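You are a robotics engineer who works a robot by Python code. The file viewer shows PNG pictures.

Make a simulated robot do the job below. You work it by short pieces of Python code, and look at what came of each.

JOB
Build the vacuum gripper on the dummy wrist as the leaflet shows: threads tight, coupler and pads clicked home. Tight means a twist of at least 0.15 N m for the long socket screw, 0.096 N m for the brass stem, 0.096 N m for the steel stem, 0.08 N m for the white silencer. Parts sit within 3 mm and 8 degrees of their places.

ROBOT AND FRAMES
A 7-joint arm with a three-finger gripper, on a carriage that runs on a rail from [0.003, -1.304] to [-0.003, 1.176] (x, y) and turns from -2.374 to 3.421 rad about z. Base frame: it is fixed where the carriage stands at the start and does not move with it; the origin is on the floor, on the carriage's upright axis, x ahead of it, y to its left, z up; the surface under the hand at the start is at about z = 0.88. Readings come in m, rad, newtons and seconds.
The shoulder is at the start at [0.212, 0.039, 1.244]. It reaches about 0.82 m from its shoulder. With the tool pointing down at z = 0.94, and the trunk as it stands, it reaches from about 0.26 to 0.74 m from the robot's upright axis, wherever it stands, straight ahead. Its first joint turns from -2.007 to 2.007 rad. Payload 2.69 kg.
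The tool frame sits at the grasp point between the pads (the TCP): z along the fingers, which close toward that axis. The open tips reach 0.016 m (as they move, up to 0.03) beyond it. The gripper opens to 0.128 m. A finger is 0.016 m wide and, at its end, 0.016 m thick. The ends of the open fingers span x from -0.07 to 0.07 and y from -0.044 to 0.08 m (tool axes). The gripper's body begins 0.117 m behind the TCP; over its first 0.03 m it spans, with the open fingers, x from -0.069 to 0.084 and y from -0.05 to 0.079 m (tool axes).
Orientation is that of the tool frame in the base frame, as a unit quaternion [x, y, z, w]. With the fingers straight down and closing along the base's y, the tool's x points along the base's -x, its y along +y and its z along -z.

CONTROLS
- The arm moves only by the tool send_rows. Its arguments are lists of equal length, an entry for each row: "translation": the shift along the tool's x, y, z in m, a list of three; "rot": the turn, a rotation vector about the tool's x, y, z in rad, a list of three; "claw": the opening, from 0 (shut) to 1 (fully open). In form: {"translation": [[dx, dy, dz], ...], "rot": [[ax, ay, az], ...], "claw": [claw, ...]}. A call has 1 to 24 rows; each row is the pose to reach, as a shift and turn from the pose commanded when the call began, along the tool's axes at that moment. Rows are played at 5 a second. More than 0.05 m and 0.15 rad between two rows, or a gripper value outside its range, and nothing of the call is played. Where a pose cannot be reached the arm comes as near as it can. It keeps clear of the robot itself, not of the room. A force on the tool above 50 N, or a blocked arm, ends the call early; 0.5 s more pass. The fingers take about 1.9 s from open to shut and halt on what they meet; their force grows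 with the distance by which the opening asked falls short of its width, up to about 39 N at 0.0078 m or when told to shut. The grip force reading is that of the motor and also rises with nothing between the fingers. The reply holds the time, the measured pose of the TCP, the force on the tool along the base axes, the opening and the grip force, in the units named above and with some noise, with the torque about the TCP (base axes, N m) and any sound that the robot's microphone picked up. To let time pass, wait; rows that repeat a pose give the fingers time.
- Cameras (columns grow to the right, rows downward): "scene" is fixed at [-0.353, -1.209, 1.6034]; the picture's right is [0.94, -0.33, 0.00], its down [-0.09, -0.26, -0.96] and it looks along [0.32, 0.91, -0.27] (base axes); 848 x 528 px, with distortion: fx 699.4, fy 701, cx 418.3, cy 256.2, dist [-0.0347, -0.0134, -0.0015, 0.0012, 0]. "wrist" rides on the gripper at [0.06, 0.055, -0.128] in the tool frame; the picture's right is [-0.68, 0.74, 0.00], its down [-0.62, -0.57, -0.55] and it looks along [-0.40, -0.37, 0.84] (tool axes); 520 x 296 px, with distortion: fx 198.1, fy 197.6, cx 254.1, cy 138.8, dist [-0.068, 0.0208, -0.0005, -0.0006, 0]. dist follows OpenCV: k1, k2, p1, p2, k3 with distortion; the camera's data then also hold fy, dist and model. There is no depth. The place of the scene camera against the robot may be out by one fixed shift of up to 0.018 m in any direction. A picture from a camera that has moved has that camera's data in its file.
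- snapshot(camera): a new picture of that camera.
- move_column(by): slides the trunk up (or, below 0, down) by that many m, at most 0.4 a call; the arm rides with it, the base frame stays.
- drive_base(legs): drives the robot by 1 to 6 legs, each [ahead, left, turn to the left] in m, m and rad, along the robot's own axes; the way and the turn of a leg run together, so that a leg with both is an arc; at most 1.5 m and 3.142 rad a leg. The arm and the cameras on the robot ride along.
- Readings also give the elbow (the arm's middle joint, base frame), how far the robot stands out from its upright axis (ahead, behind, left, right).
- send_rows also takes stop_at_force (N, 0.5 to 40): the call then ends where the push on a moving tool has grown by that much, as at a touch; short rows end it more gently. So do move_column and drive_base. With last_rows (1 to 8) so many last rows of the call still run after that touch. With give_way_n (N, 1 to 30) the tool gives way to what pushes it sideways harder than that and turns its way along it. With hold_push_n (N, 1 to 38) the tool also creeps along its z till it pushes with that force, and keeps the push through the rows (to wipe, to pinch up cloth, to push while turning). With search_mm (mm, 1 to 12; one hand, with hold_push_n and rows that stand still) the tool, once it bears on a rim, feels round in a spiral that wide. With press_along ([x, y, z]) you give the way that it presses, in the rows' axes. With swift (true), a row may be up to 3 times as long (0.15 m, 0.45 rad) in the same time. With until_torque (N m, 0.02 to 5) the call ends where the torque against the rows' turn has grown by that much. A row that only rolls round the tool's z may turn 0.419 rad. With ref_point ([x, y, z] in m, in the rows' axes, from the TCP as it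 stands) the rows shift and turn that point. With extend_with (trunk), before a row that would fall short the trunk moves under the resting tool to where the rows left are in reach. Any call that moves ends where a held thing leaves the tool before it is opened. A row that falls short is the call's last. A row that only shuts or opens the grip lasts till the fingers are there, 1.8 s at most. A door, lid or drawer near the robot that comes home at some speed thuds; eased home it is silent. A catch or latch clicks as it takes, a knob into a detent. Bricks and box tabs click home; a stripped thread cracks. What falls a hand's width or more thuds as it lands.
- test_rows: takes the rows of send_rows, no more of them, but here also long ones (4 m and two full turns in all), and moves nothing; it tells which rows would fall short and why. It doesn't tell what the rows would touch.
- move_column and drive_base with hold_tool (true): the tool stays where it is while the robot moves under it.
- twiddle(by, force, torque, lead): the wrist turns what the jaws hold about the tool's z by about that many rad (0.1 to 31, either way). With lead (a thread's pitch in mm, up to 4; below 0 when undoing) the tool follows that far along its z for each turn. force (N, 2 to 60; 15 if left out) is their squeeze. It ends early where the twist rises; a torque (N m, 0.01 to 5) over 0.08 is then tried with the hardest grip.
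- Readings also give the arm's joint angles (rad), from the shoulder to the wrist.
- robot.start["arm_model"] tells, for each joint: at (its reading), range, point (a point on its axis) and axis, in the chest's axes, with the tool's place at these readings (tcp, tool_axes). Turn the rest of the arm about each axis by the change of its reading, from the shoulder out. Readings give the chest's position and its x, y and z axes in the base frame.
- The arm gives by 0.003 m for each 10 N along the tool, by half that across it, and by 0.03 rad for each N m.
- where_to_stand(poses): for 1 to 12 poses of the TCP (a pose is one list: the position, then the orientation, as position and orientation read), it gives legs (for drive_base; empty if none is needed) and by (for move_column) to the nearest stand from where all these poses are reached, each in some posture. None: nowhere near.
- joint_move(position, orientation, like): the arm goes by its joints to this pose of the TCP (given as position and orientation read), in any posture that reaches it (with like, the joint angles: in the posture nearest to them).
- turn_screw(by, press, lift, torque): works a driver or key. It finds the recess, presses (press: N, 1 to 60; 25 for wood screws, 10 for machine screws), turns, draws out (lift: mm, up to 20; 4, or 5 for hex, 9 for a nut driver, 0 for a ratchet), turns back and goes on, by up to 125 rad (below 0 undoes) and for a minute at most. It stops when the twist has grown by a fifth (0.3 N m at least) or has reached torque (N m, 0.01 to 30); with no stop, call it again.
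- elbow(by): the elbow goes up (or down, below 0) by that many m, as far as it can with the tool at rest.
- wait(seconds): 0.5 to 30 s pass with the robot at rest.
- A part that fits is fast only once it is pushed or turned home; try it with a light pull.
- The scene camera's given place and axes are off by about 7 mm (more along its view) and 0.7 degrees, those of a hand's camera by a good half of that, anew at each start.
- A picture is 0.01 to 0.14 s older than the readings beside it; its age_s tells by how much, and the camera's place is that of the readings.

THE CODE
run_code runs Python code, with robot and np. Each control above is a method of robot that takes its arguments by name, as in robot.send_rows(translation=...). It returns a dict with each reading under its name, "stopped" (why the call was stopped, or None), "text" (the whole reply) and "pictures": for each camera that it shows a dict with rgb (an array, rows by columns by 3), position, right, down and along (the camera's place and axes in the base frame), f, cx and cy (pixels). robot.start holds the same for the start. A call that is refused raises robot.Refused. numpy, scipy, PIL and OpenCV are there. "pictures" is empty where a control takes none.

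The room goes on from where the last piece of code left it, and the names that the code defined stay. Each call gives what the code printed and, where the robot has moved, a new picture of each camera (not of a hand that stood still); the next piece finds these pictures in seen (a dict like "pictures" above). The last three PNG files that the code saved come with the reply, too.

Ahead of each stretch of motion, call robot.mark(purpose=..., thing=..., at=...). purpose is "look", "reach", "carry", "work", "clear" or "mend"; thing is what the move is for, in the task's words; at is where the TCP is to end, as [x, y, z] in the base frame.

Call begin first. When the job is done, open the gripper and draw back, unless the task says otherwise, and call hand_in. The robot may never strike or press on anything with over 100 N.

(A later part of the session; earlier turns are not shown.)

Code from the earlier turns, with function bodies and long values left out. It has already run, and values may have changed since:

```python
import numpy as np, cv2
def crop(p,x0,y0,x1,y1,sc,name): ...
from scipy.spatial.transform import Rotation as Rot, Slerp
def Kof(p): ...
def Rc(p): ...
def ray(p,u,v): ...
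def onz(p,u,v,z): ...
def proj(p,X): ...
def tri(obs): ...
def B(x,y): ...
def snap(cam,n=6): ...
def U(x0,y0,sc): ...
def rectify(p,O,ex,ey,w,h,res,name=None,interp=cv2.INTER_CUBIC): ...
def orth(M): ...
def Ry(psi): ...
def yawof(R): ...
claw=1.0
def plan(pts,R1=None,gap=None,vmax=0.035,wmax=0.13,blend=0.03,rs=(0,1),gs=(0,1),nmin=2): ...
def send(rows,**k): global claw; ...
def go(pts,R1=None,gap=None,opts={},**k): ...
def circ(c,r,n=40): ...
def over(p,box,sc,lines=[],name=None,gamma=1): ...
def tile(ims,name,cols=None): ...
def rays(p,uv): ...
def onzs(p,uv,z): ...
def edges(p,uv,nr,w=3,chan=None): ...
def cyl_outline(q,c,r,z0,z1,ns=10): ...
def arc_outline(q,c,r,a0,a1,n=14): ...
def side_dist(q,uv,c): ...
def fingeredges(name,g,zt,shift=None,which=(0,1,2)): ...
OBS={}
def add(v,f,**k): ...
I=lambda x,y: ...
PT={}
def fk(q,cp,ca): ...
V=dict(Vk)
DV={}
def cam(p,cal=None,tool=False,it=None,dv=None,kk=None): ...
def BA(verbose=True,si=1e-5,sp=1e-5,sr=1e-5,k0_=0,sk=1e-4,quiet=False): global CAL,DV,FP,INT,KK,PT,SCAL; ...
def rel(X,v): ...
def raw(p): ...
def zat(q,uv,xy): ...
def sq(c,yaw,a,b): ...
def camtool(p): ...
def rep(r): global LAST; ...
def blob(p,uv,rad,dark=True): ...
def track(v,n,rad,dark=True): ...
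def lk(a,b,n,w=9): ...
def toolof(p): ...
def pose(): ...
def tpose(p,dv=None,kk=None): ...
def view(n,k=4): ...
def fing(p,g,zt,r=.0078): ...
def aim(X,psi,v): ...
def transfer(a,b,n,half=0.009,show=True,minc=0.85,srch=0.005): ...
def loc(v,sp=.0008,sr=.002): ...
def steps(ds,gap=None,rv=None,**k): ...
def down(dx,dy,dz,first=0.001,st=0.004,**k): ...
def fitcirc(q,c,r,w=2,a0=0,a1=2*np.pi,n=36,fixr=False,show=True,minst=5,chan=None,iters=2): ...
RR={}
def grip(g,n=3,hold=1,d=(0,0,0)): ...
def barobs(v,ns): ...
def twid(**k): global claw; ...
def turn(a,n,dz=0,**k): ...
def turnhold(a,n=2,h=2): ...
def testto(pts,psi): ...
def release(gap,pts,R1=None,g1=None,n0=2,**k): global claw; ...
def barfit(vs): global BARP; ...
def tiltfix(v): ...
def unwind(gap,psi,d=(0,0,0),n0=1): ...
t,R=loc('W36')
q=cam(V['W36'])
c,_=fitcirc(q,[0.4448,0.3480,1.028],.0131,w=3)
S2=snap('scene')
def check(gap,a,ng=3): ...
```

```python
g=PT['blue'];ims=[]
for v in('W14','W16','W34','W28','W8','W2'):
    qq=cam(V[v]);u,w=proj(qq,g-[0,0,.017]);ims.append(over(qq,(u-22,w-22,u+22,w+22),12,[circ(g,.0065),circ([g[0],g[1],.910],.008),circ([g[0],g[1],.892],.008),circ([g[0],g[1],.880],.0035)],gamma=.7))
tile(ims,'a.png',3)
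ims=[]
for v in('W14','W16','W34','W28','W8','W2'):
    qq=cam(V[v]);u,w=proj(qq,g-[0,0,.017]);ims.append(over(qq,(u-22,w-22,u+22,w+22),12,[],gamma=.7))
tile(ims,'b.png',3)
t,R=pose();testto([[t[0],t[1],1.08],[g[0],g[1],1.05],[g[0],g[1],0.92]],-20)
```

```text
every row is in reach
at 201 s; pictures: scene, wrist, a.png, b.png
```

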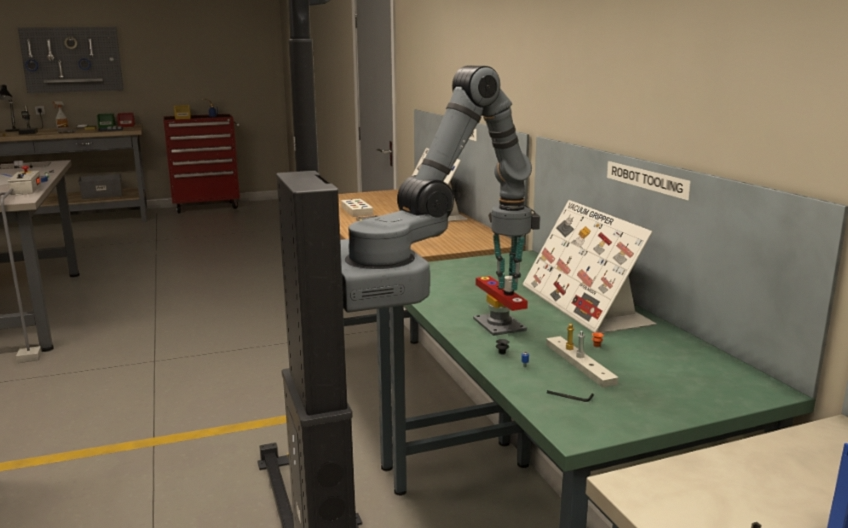

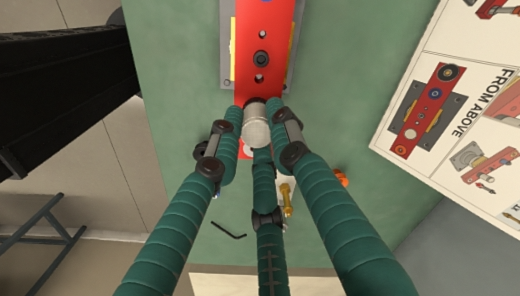

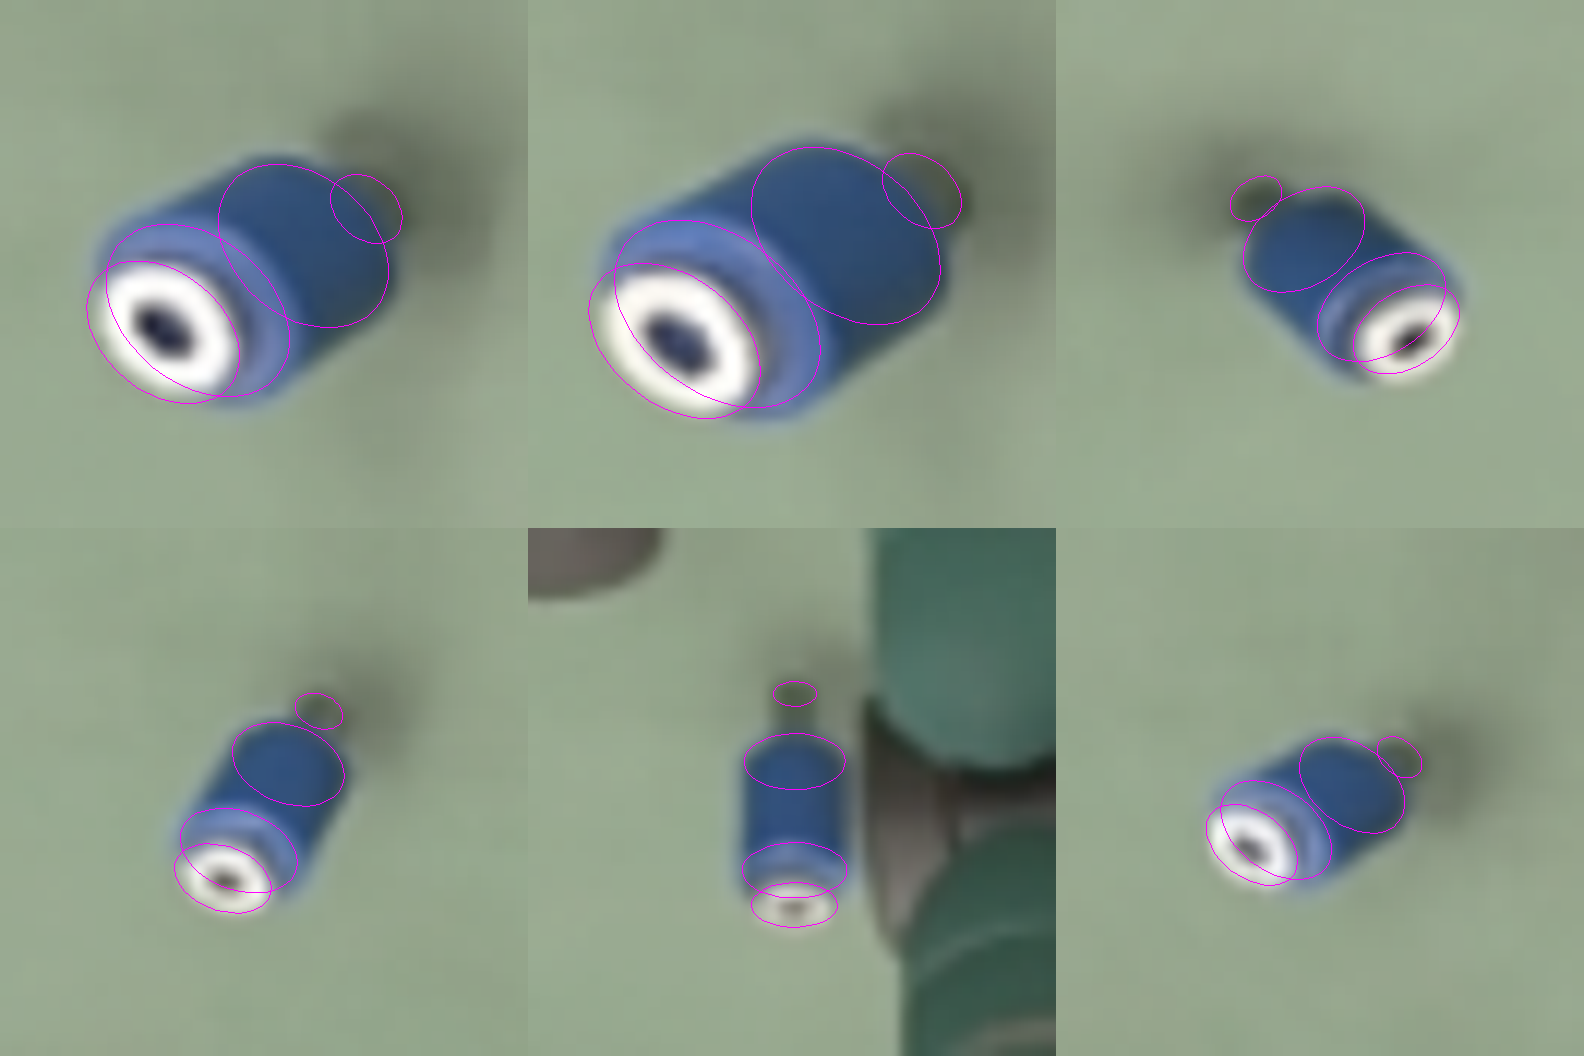

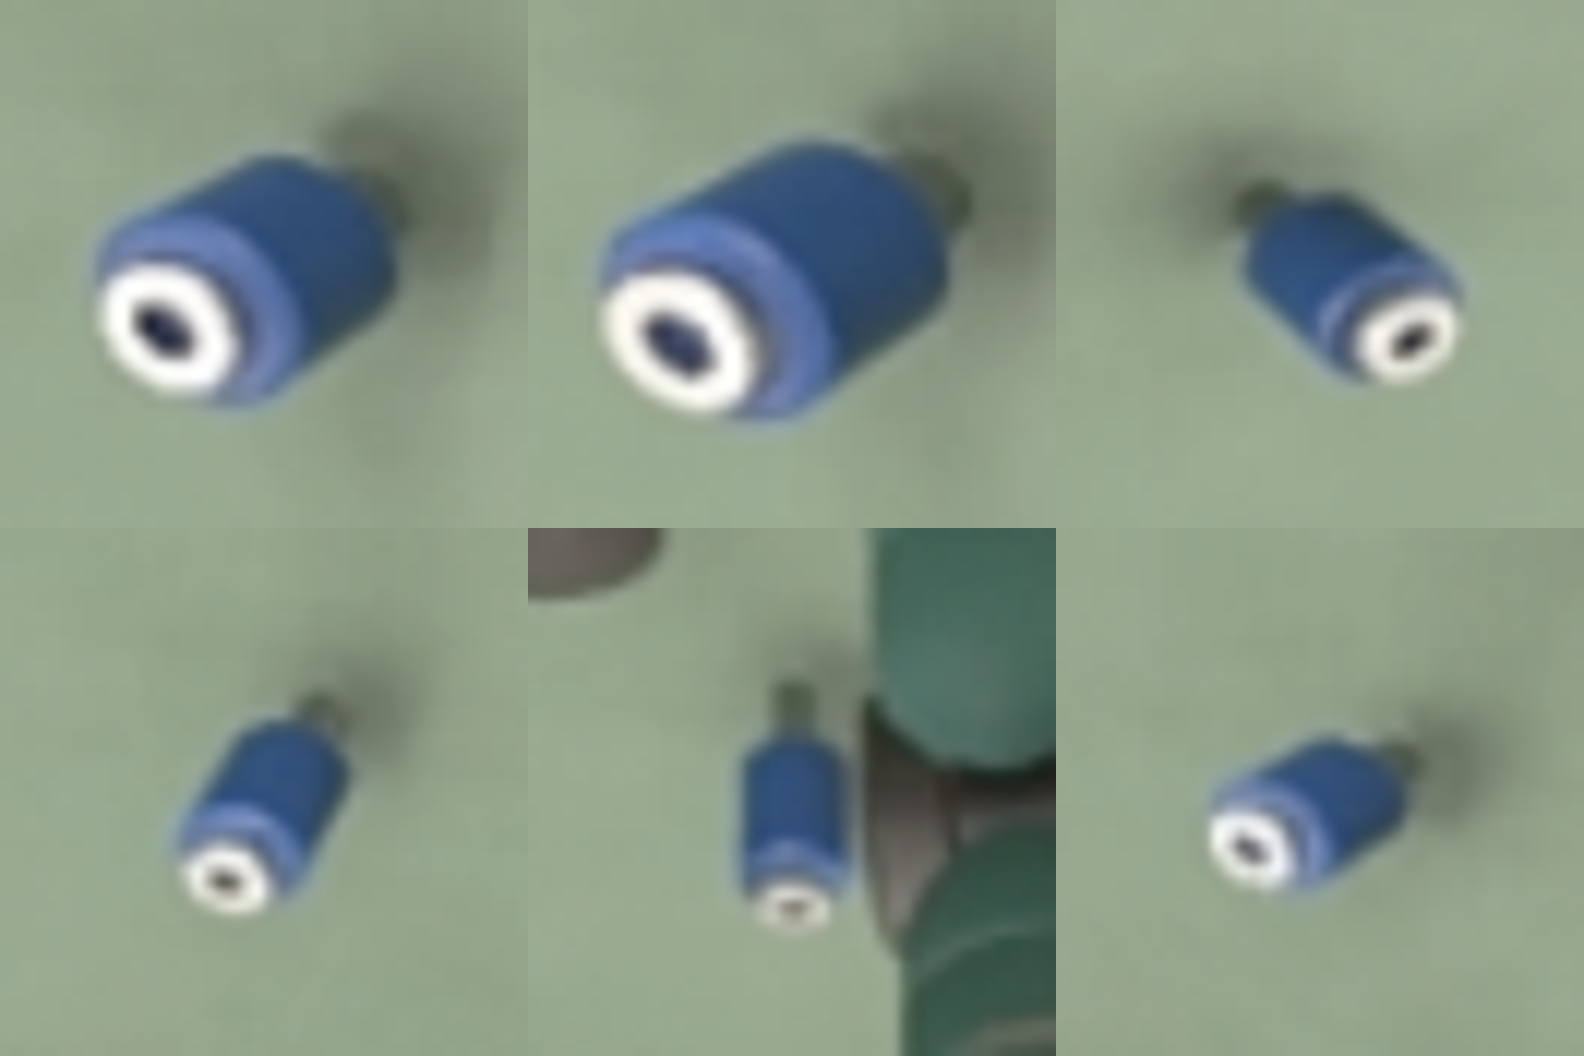

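```python
t,R=pose();g=PT['blue']
robot.mark(purpose="reach",thing="blue coupler",at=[g[0],g[1],0.925])
r=release(0.038,[[t[0],t[1],1.10],[g[0],g[1],1.06],[g[0],g[1],0.957]],-30,0.038,n0=2,blend=0.04,vmax=0.032,rs=(.1,.9))
q=view('W37');c,rr=fitcirc(q,g,.006,w=3);t,R=tpose(q);print(c-t)
over(q,(210,70,310,160),11,[circ(c,.006),circ([c[0],c[1],.893],.009)]+fing(q,r['finger_gap'],.029),'b.png',gamma=.9)
```

```text
t 205.4 pos [0.3851 0.1381 0.9545] ypr [-30.08   0.01   0.12] F [0.4, -0.5, 0.1] T [0.0, -0.03, -0.05] gap 0.0378 gf 0.1 stop None q [-0.557, 1.257, 0.663, 2.423, 0.037, 0.068, -0.248]
circ [0.3845 0.1384 0.9155] r 0.0044 n 33 mad mm 0.18
[-0.0006  0.0003 -0.039 ]
at 205 s; pictures: scene, wrist, b.png
```

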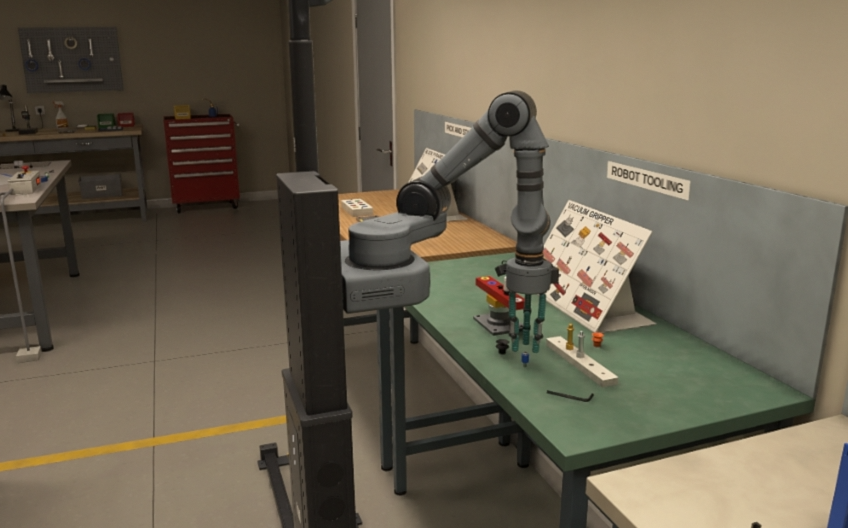

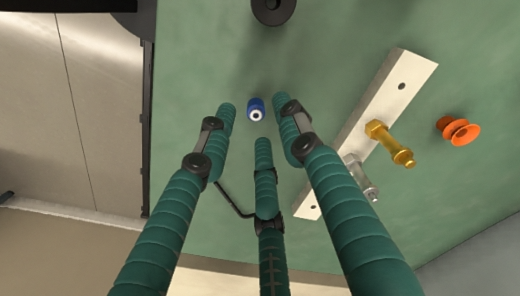

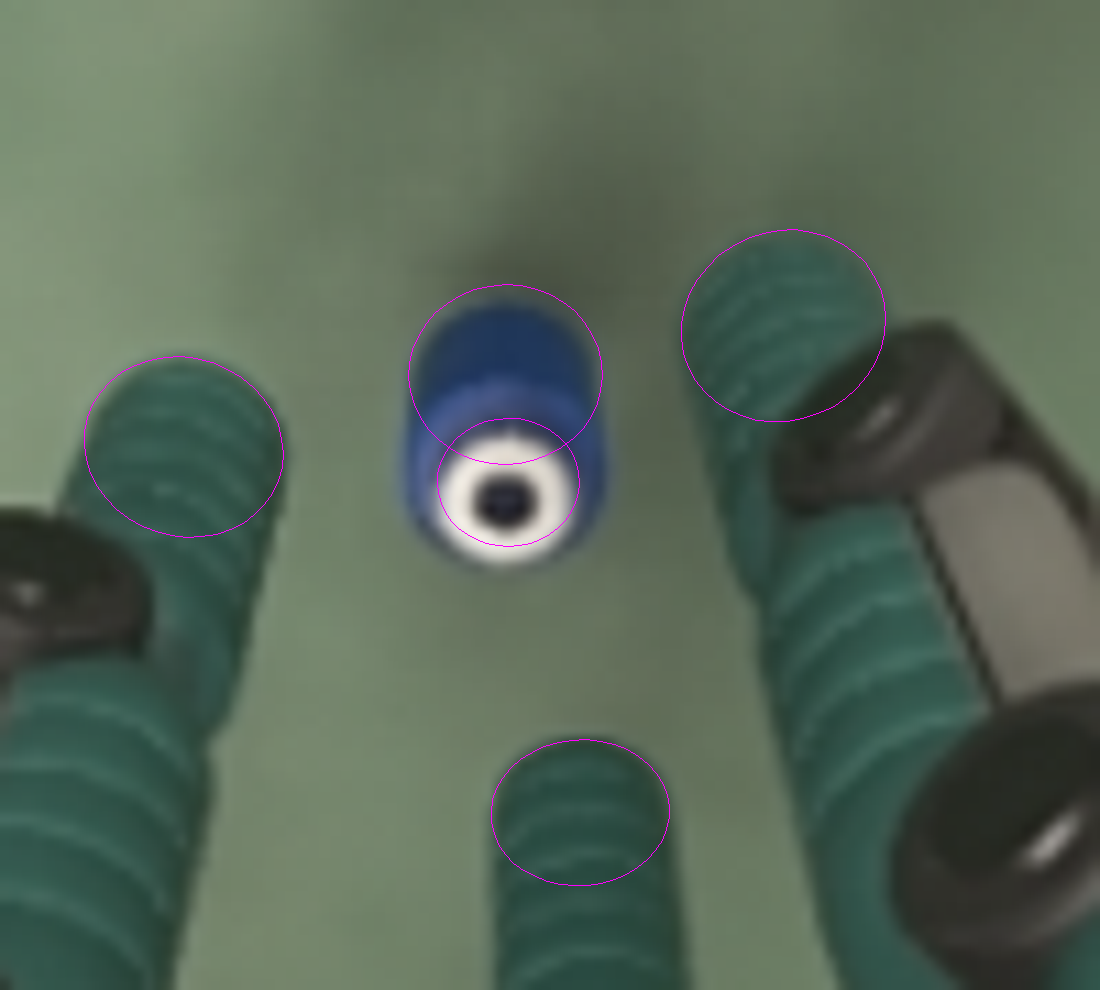

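```python
u=blob(V['W37'],U(210,70,11)(505,501),4.5);c=onz(q,*u,0.9155);print(c,c-t);OBS[('W37','blue')]=u
r=go([[c[0],c[1],0.9247]],-30,0.032,vmax=0.010)
q=view('W38');u=blob(V['W38'],proj(q,c),5);c=onz(q,*u,0.9155);t,R=tpose(q);print(c,c-t);OBS[('W38','blue')]=u
over(q,(210,70,310,160),11,[circ(c,.006),circ([c[0],c[1],.893],.009),circ([c[0],c[1],.88],.0035)]+fing(q,r['finger_gap'],.029),'b.png',gamma=.9)
crop(V['W38'],280,40,520,250,6,'c.png')
```

```text
[0.3848 0.1367 0.9155] [-0.0003 -0.0014 -0.039 ]
t 206.5 pos [0.3845 0.1351 0.9257] ypr [-30.11   0.06   0.06] F [-0.1, -0.2, -0.5] T [0.0, 0.03, 0.0] gap 0.0325 gf 0.1 stop None q [-0.654, 1.377, 0.791, 2.33, 0.091, 0.028, -0.304]
[0.3846 0.1357 0.9155] [ 0.0001  0.0006 -0.0102]
at 207 s; pictures: scene, wrist, b.png, c.png
```

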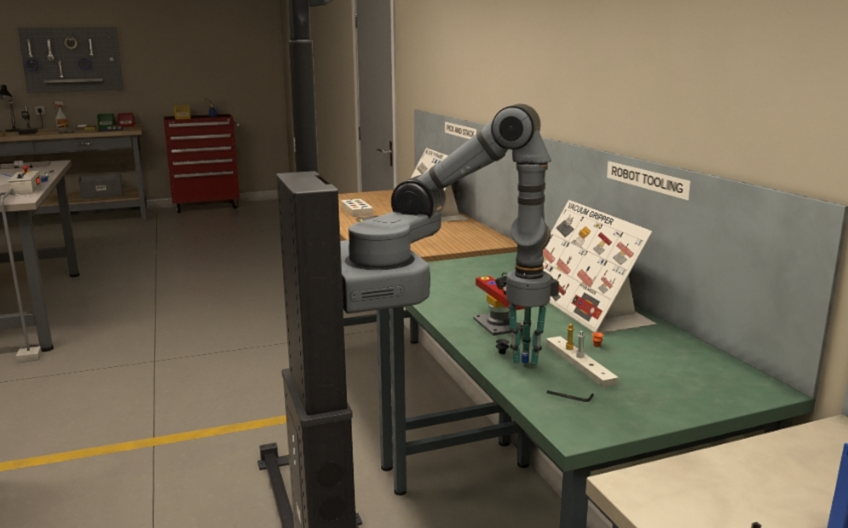

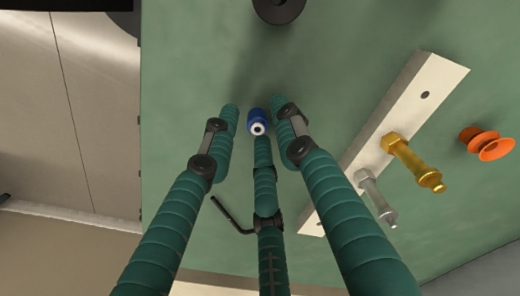

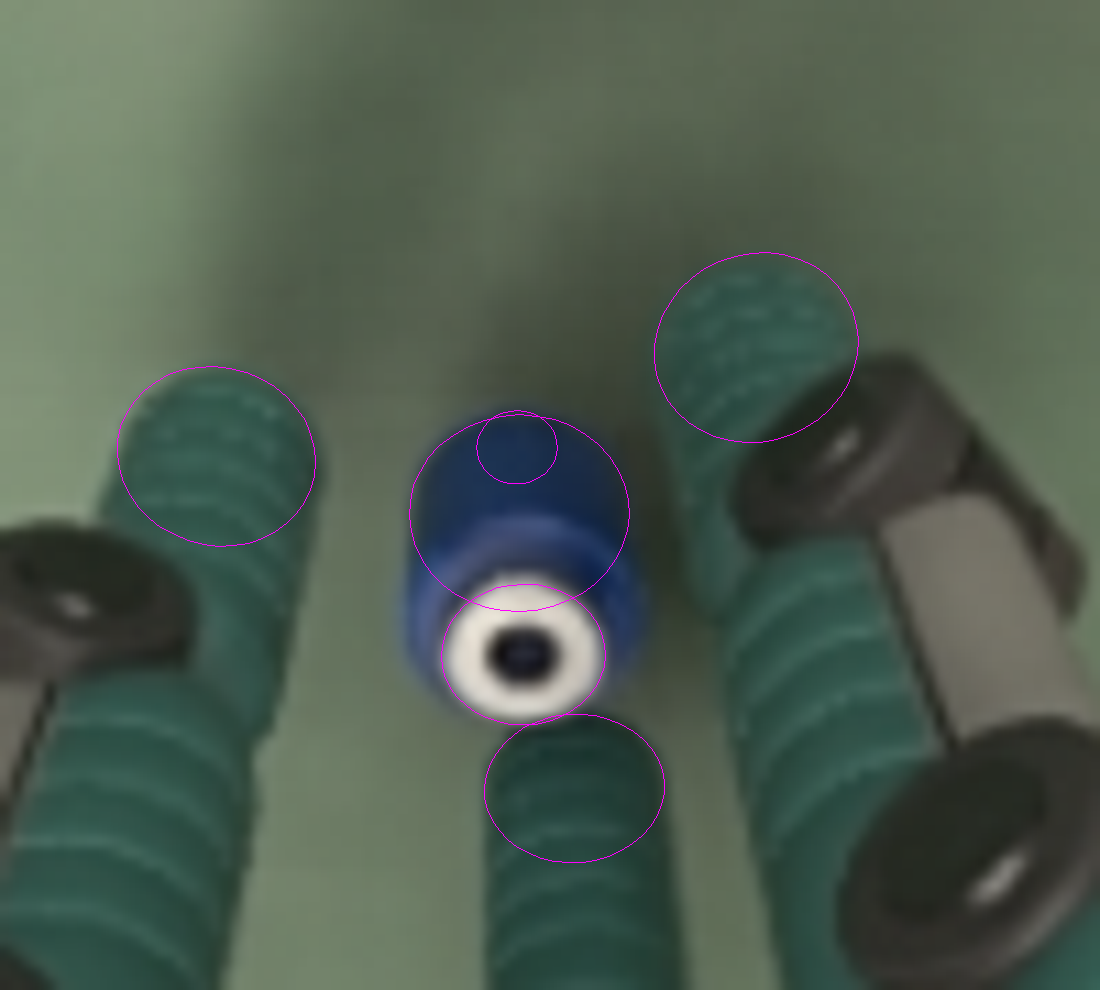

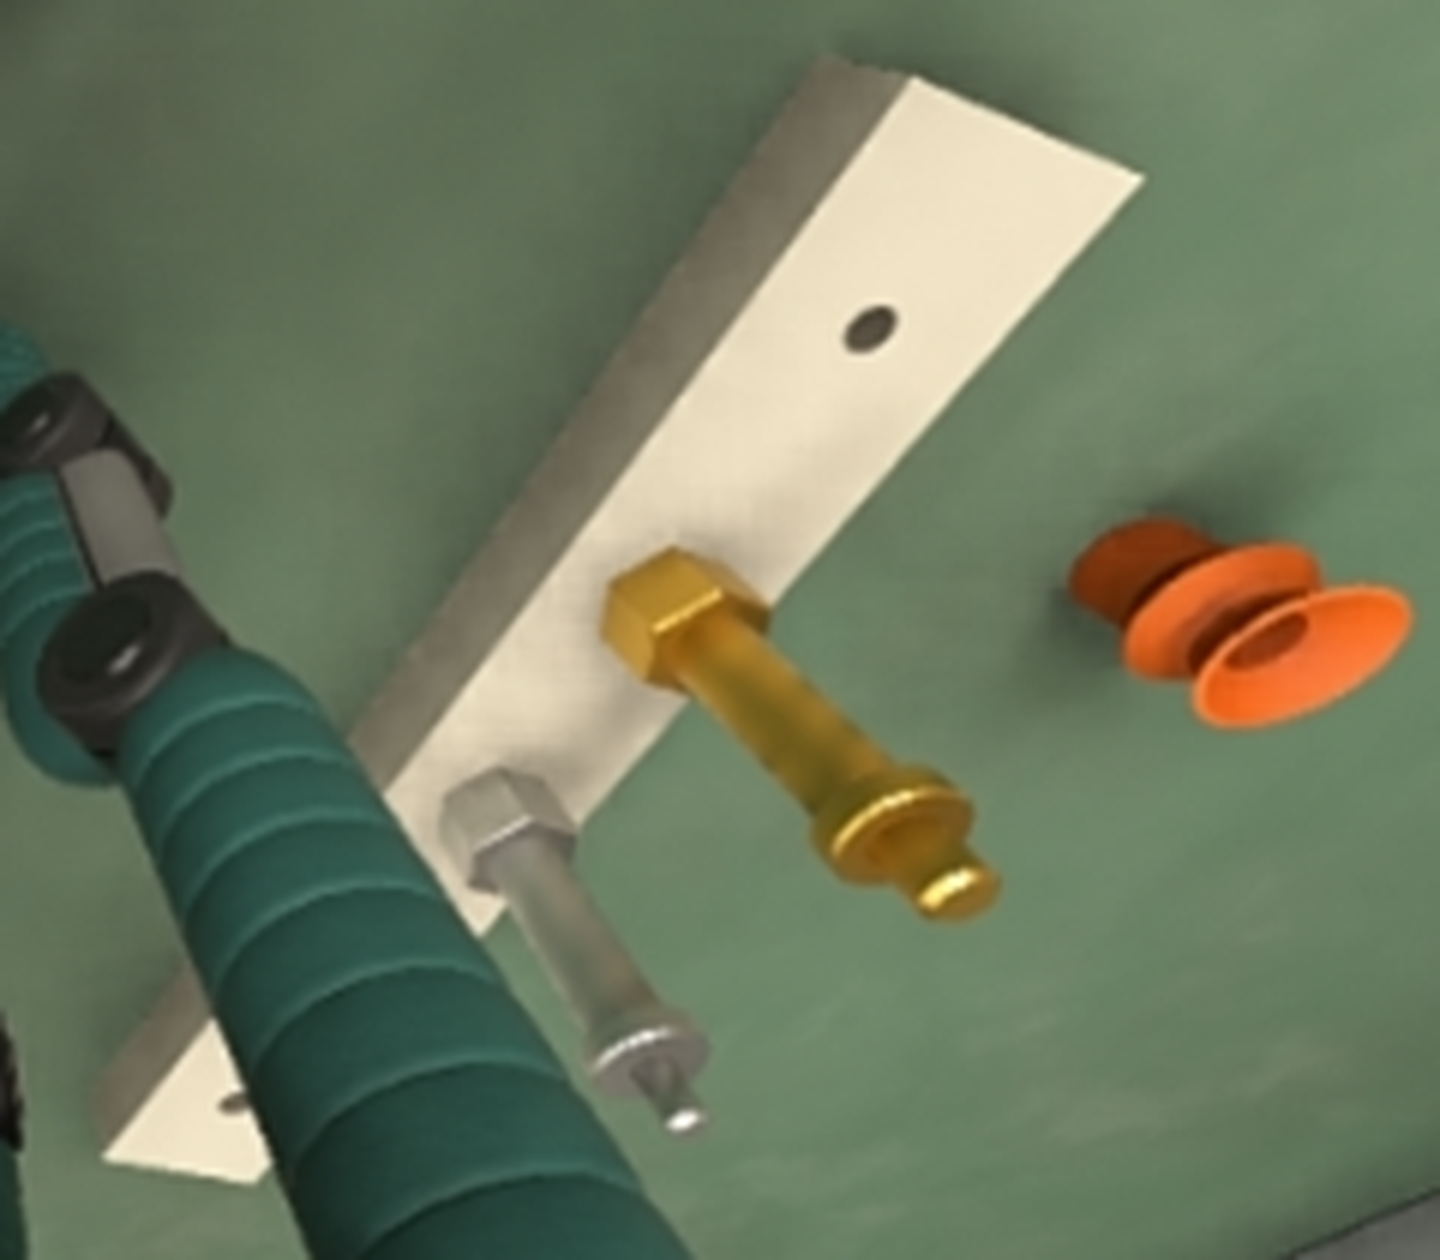

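```python
r=grip(0.009,5,1,d=(0,0.0005,-0.0005))
q=view('W39');t,R=tpose(q)
i1=over(q,(225,85,290,150),10,[t+circ([0,0,z],rr_)@R.T for z,rr_ in((t[2]-.9155,.006),(t[2]-.893,.009))],gamma=.8);LT=t[2]-0.880;print(LT)
H=PT['rbl']
if r['grasp_force']>20 and r['finger_gap']>0.015:
    robot.mark(purpose="carry",thing="blue coupler",at=[H[0],H[1],1.016])
    r=go([[t[0],t[1],1.11],[H[0],H[1],1.11],[H[0],H[1],1.048]],-30,blend=0.055,vmax=0.032)
    q=view('W40');barobs('W40',['ry']);t,R=tpose(q)
    over(q,(200,20,320,160),10,[circ(PT[n],RR[n]) for n in('rbl','ry','rS')]+[t+circ([0,0,z],rr_)@R.T for z,rr_ in((LT-.0355,.006),(LT-.013,.009))],'b.png',gamma=.8)
i1.save('c.png')
```

```text
t 208.9 pos [0.3836 0.1365 0.9246] ypr [-30.1    0.07   0.03] F [-0.1, -0.9, -1.3] T [-0.01, 0.0, 0.0] gap 0.0171 gf 38.8 stop None q [-0.656, 1.379, 0.794, 2.334, 0.091, 0.019, -0.302]
   >> mean force: [0.06, -0.05, 0.0]
0.044625273341531435
t 213.8 pos [0.4427 0.4492 1.0501] ypr [-30.1    0.08  -0.01] F [-0.3, 0.0, -0.3] T [0.02, -0.02, 0.03] gap 0.0171 gf 38.5 stop None q [-1.126, 0.848, 0.49, 2.039, -0.178, 0.712, 0.611]
circ [0.4417 0.4913 0.9833] r 0.0116 n 36 mad mm 0.08
at 214 s; pictures: scene, wrist, b.png, c.png
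```

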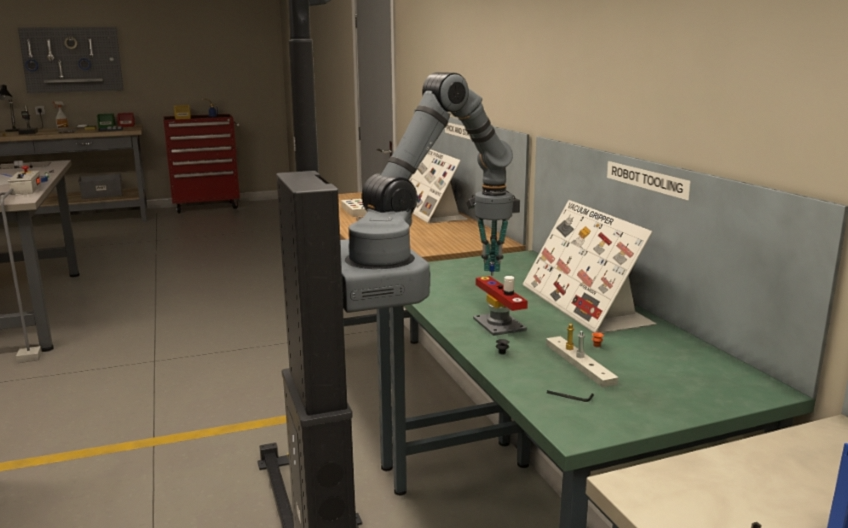

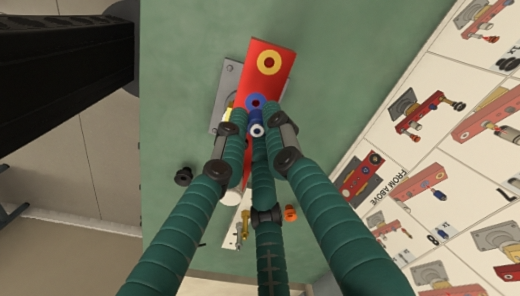

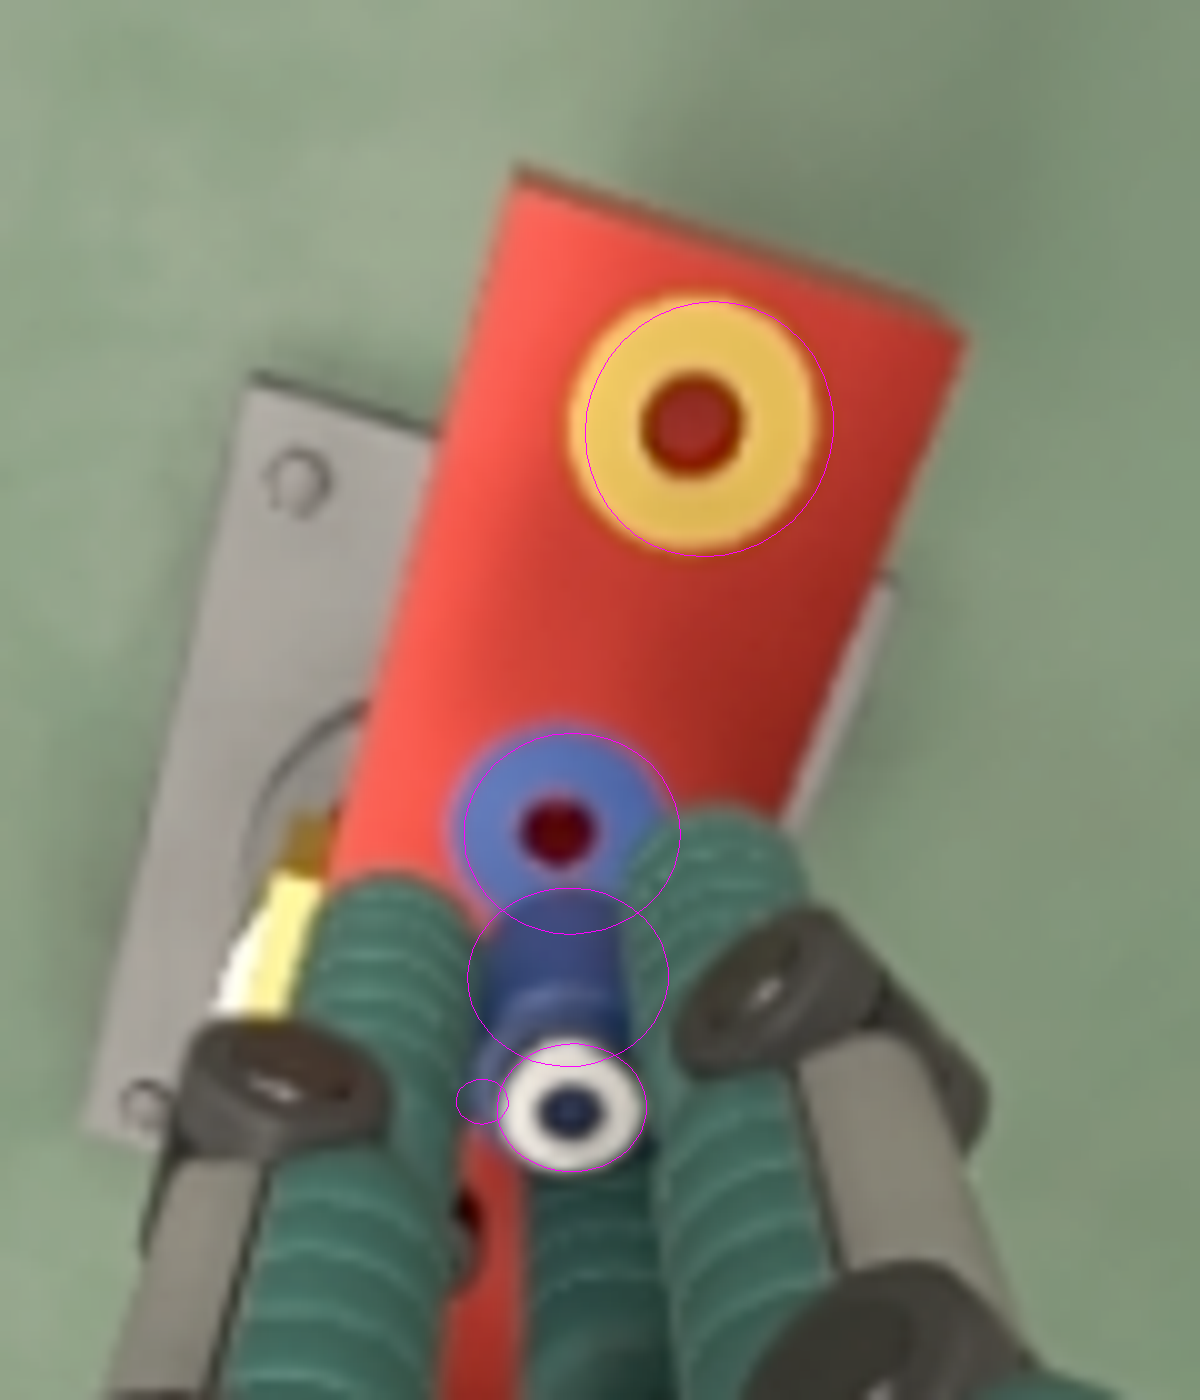

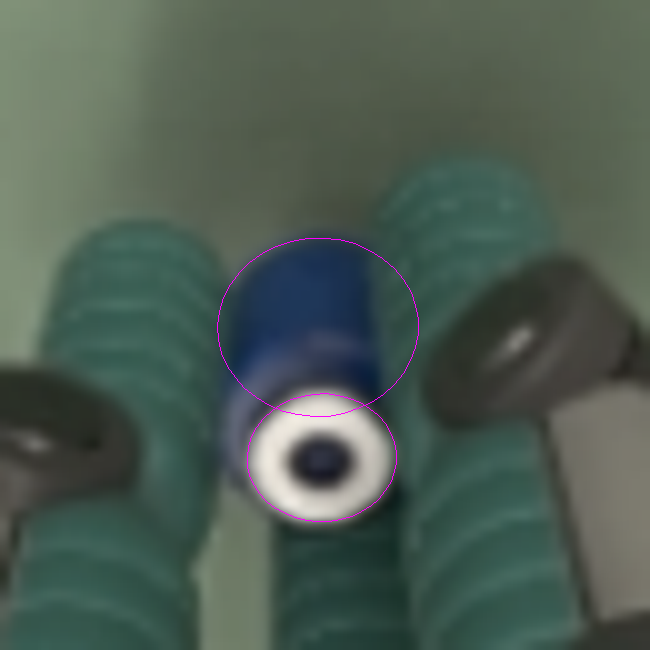

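```python
f=U(200,20,10);OBS[('W40','rbl')]=blob(V['W40'],f(558,831),6);add('W40',f,boltL=(296,483),pL=(247,384),pF=(83,1133))
t,R=loc('W40');q=cam(V['W40']);h=onz(q,*OBS[('W40','rbl')],.9834);tip=t+R@[0,0,LT];d=h-tip;print(h,tip,d)
if np.linalg.norm(d[:2])<0.003:
    r=down(d[0],d[1],0.034,first=0.004,st=0.003,stop_at_force=4)
    q=view('W41');barobs('W41',['ry']);transfer('W40','W41','boltL');t,R=loc('W41');q=cam(V['W41']);print('tip',t+R@[0,0,LT])
    over(q,(200,20,320,160),10,[circ(PT[n],RR[n]) for n in('rbl','ry')]+[t+circ([0,0,z],rr_)@R.T for z,rr_ in((LT-.0355,.006),(LT-.013,.009))],'b.png',gamma=.8)
```

```text
W40 n 5 dv [ 1.6 -0.1 -0.  -0.1 -0.5 -0.5] rms 0.13 tool [0.4443 0.4491 1.05  ] [-30.13   0.05  -0.02]
[0.4439 0.4482 0.9834] [0.4443 0.4491 1.0054] [-0.0003 -0.001  -0.022 ]
t 216.1 pos [0.4428 0.4472 1.0274] ypr [-30.11   0.12   0.12] F [-0.7, 0.9, 0.0] T [0.03, 0.02, 0.03] gap 0.0171 gf 38.9 stop stopped in row 9: the force on the tool changed by as much as was asked; the commanded pose now lies on the row's line, as far along as the tool got q [-1.183, 0.927, 0.564, 2.023, -0.157, 0.644, 0.604]
   >> stopped in row 9: the force on the tool changed by as much as was asked; the commanded pose now lies on the row's line, as far along as the tool got
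circ [0.4423 0.4907 0.9833] r 0.0116 n 36 mad mm 0.07
boltL c 0.96 d [-0.0012 -0.0004] ok
W41 n 2 dv [ 1.1  0.4  0.  -0.  -0.4 -0.1] rms 0.04 tool [0.4439 0.4477 1.0275] [-30.12   0.1    0.12]
tip [0.4438 0.4478 0.9828]
at 216 s; pictures: scene, wrist, b.png
```

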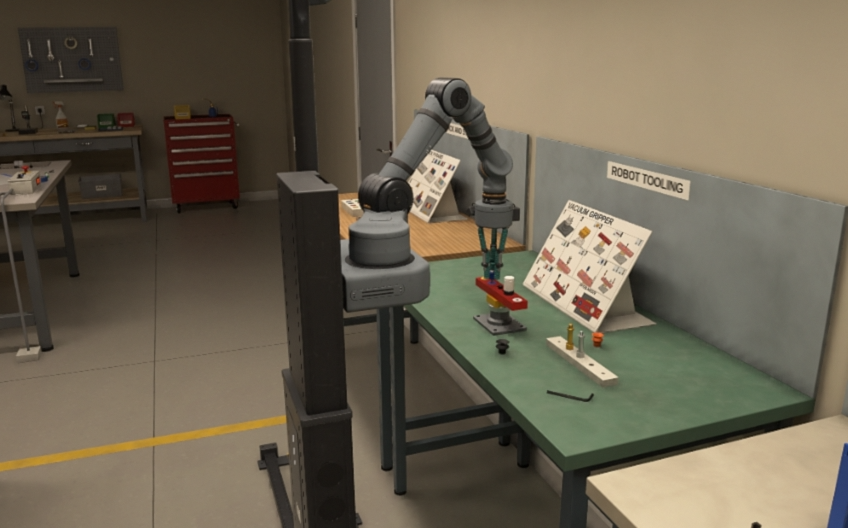

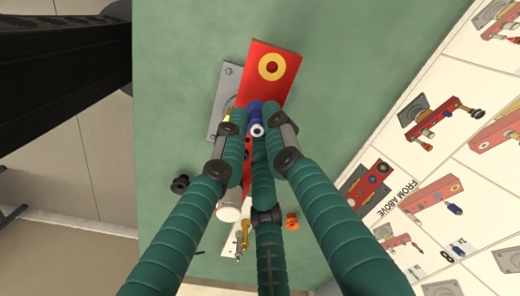

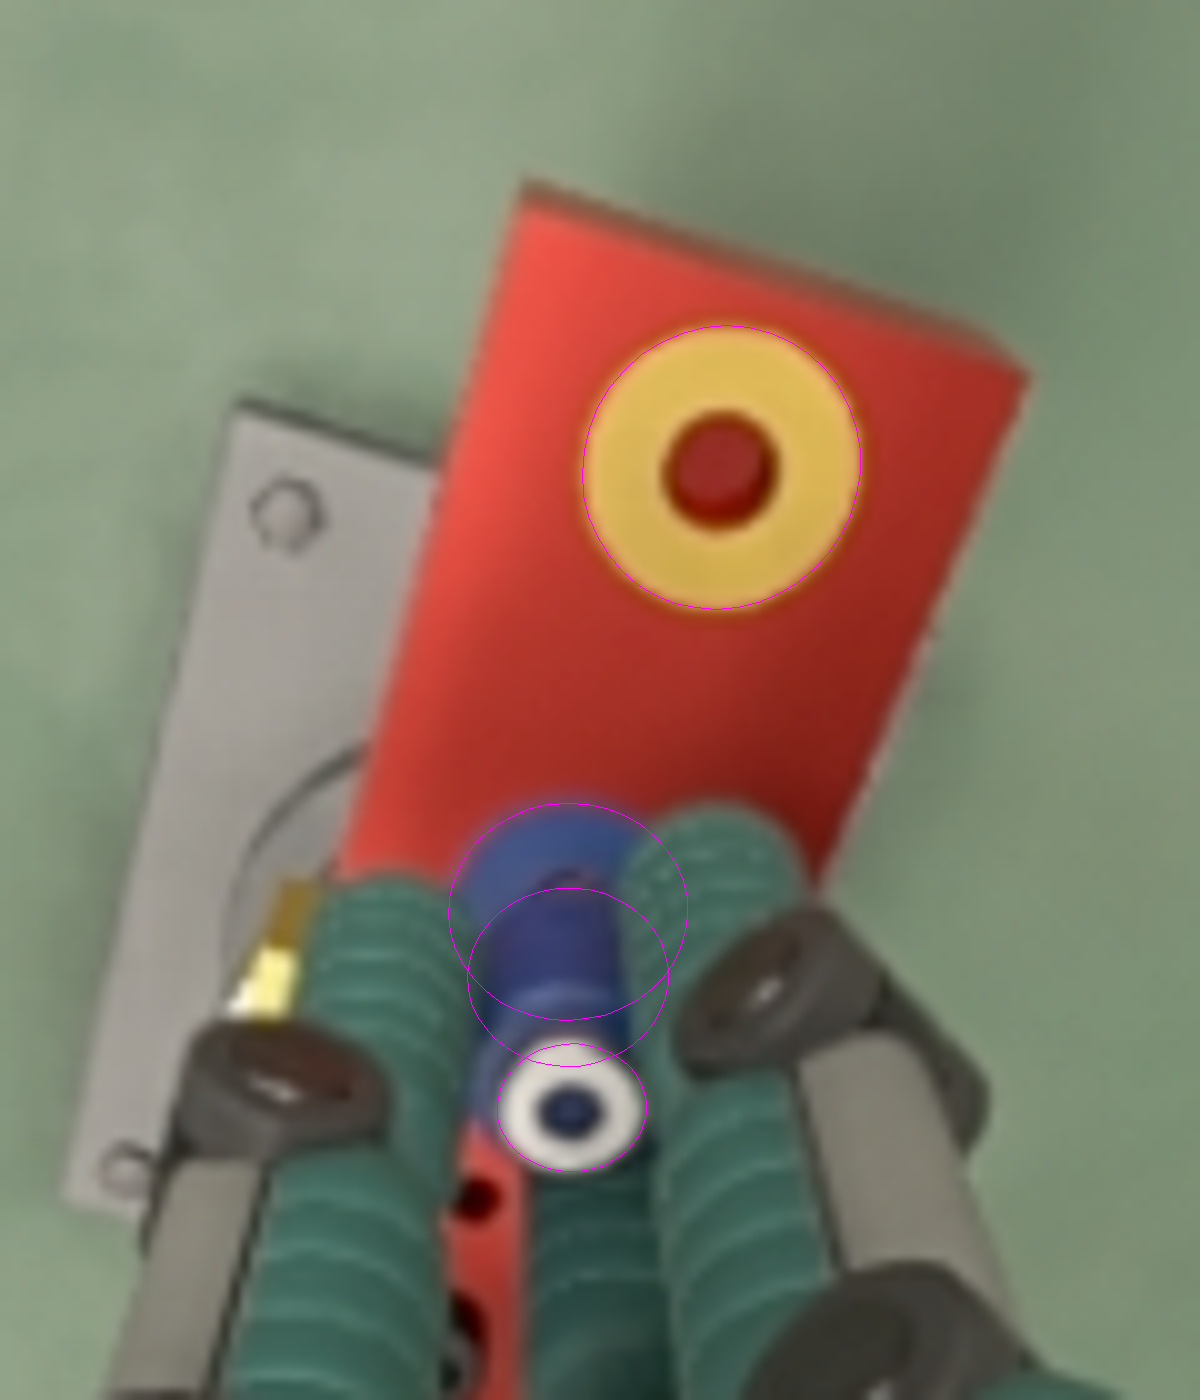

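```python
robot.mark(purpose="work",thing="blue coupler",at=[H[0],H[1],1.015])
r=down(0.0001,0.0006,0.014,first=0.0,st=0.002,stop_at_force=7)
q=view('W42');barobs('W42',['ry']);transfer('W41','W42','boltL');t,R=loc('W42');q=cam(V['W42']);print('tip',t+R@[0,0,LT])
over(q,(200,60,320,160),10,[circ(PT[n],RR[n]) for n in('rbl','ry')]+[t+circ([0,0,z],rr_)@R.T for z,rr_ in((LT-.0355,.006),(LT-.013,.009))],'a.png',gamma=.8)
```

```text
t 218.0 pos [0.444  0.447  1.0151] ypr [-30.2    0.24  -0.01] F [1.1, 0.7, 4.8] T [-0.06, 0.27, -0.04] gap 0.0174 gf 38.8 stop None q [-1.189, 0.932, 0.599, 2.025, -0.148, 0.604, 0.618]
   >> heard: snap
circ [0.4435 0.4901 0.9833] r 0.0116 n 36 mad mm 0.06
boltL c 0.97 d [ 0.    -0.001] ok
W42 n 2 dv [ 0.   1.  -0.2  0.1  0.  -0. ] rms 0.03 tool [0.444  0.4479 1.015 ] [-30.2    0.24  -0.  ]
tip [0.4438 0.4479 0.9704]
at 218 s; pictures: scene, wrist, a.png
```

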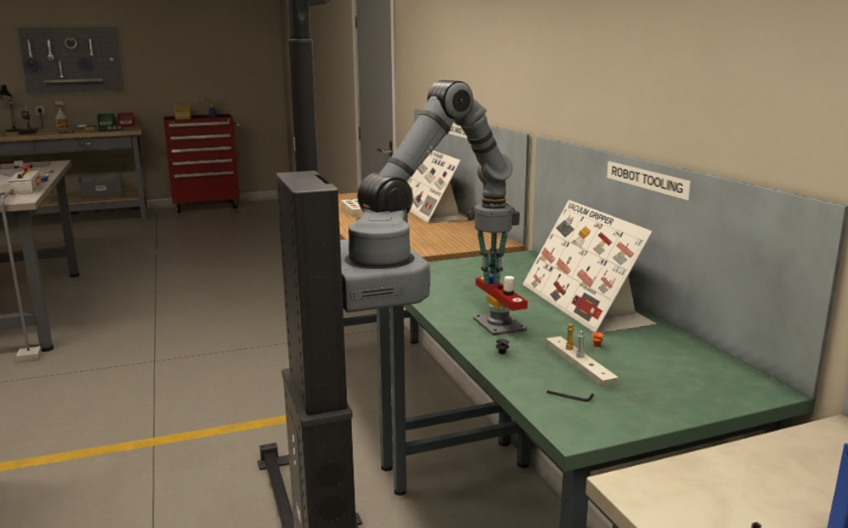

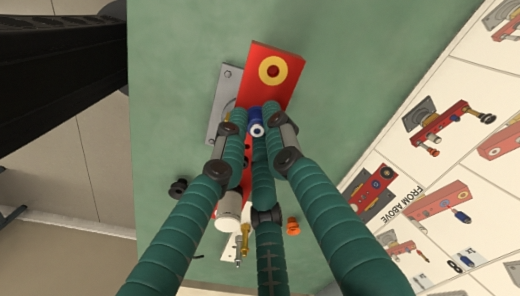

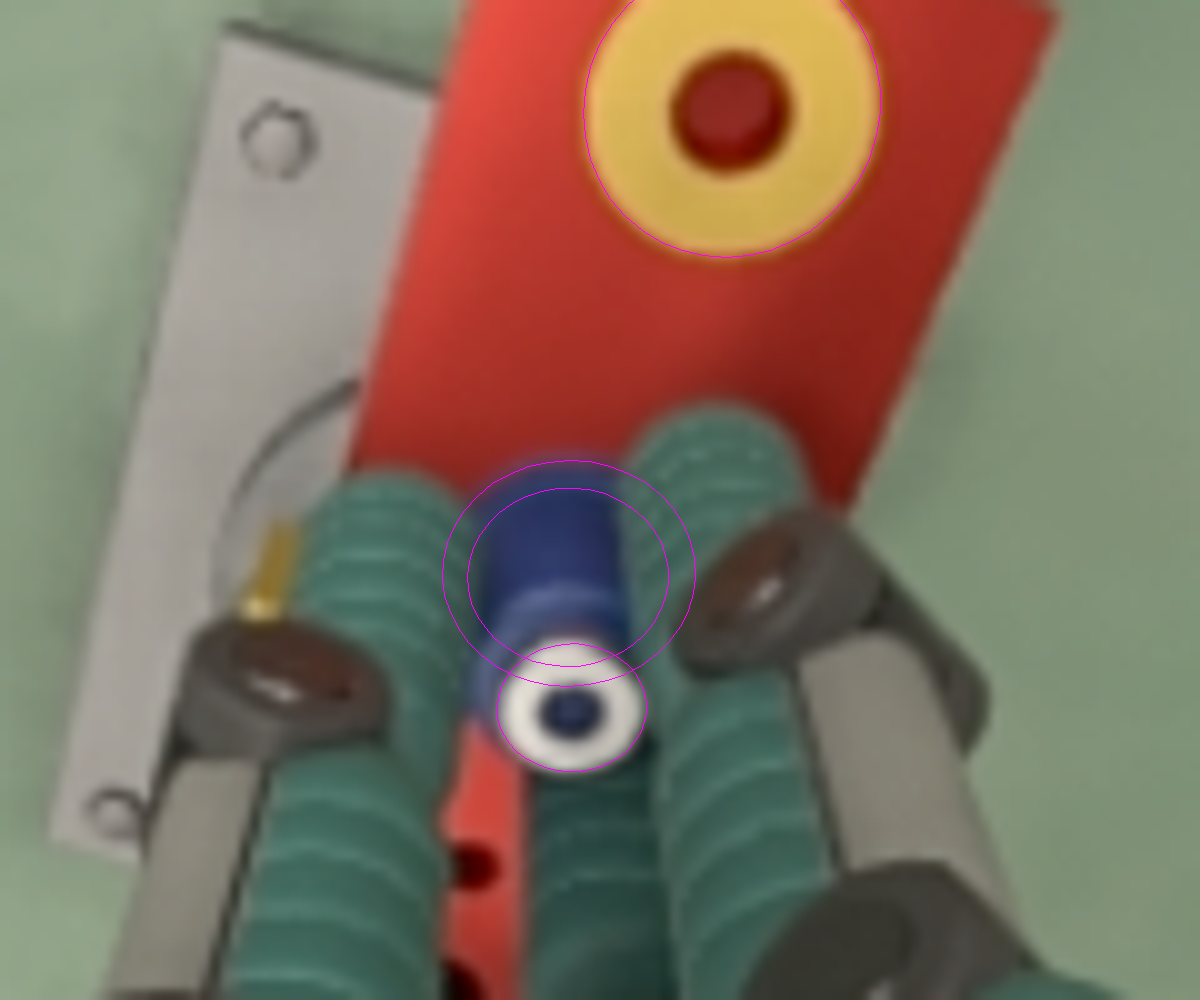

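```python
r=steps([[0,0,0.0015],[0,0,0.0028],[0,0,0.0028],[0,0,0.0028]])
ims=[]
for v,n in(('W37','brass'),('W38','brass'),('W30','brass'),('W34','brass'),('W38','steel'),('W30','steel')):
    if v in('W37','W38') and v not in DV:
        for m in('rc3','rc4'): transfer('W14',v,m,half=.006,minc=.7)
        if v=='W38': add(v,U(280,40,6),rc3=(1146,178),rc4=(911,75),rc1=(102,1158),rc2=(258,1185),rs=(234,1104))
        loc(v)
    g=PT[n];qq=cam(V[v]);u,w=proj(qq,g-[0,0,.03]);ims.append(over(qq,(u-44,w-44,u+44,w+44),6,[circ(g,.004),circ([g[0],g[1],.952],.008),circ([g[0],g[1],.948],.008),circ([g[0],g[1],.907],.006),circ([g[0],g[1],.897],.0098)],gamma=.9))
tile(ims,'b.png',3)
```

```text
t 218.8 pos [0.4441 0.447  1.0151] ypr [-30.2    0.36  -0.05] F [0.2, -1.0, -2.8] T [-0.03, 0.09, -0.05] gap 0.017 gf 39.5 stop None q [-1.187, 0.93, 0.599, 2.025, -0.148, 0.607, 0.618]
   >> mean force: [0.51, 0.21, -2.42]
rc3 c 0.99 d [-0.0004 -0.001 ] ok
rc4 c 0.97 d [-0.0002 -0.0008] ok
W37 n 3 dv [-0.2  0.8  0.4  0.6 -0.7  0.4] rms 0.08 tool [0.3849 0.1388 0.9548] [-30.06  -0.03   0.15]
rc3 c 0.98 d [-0.0002 -0.0014] ok
rc4 c 0.96 d [-0.0002 -0.0014] ok
W38 n 6 dv [ 0.3  1.3 -0.3  1.1  0.2 -0.2] rms 0.32 tool [0.3848 0.1364 0.9254] [-30.12   0.07   0.13]
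at 219 s; pictures: scene, wrist, b.png
```

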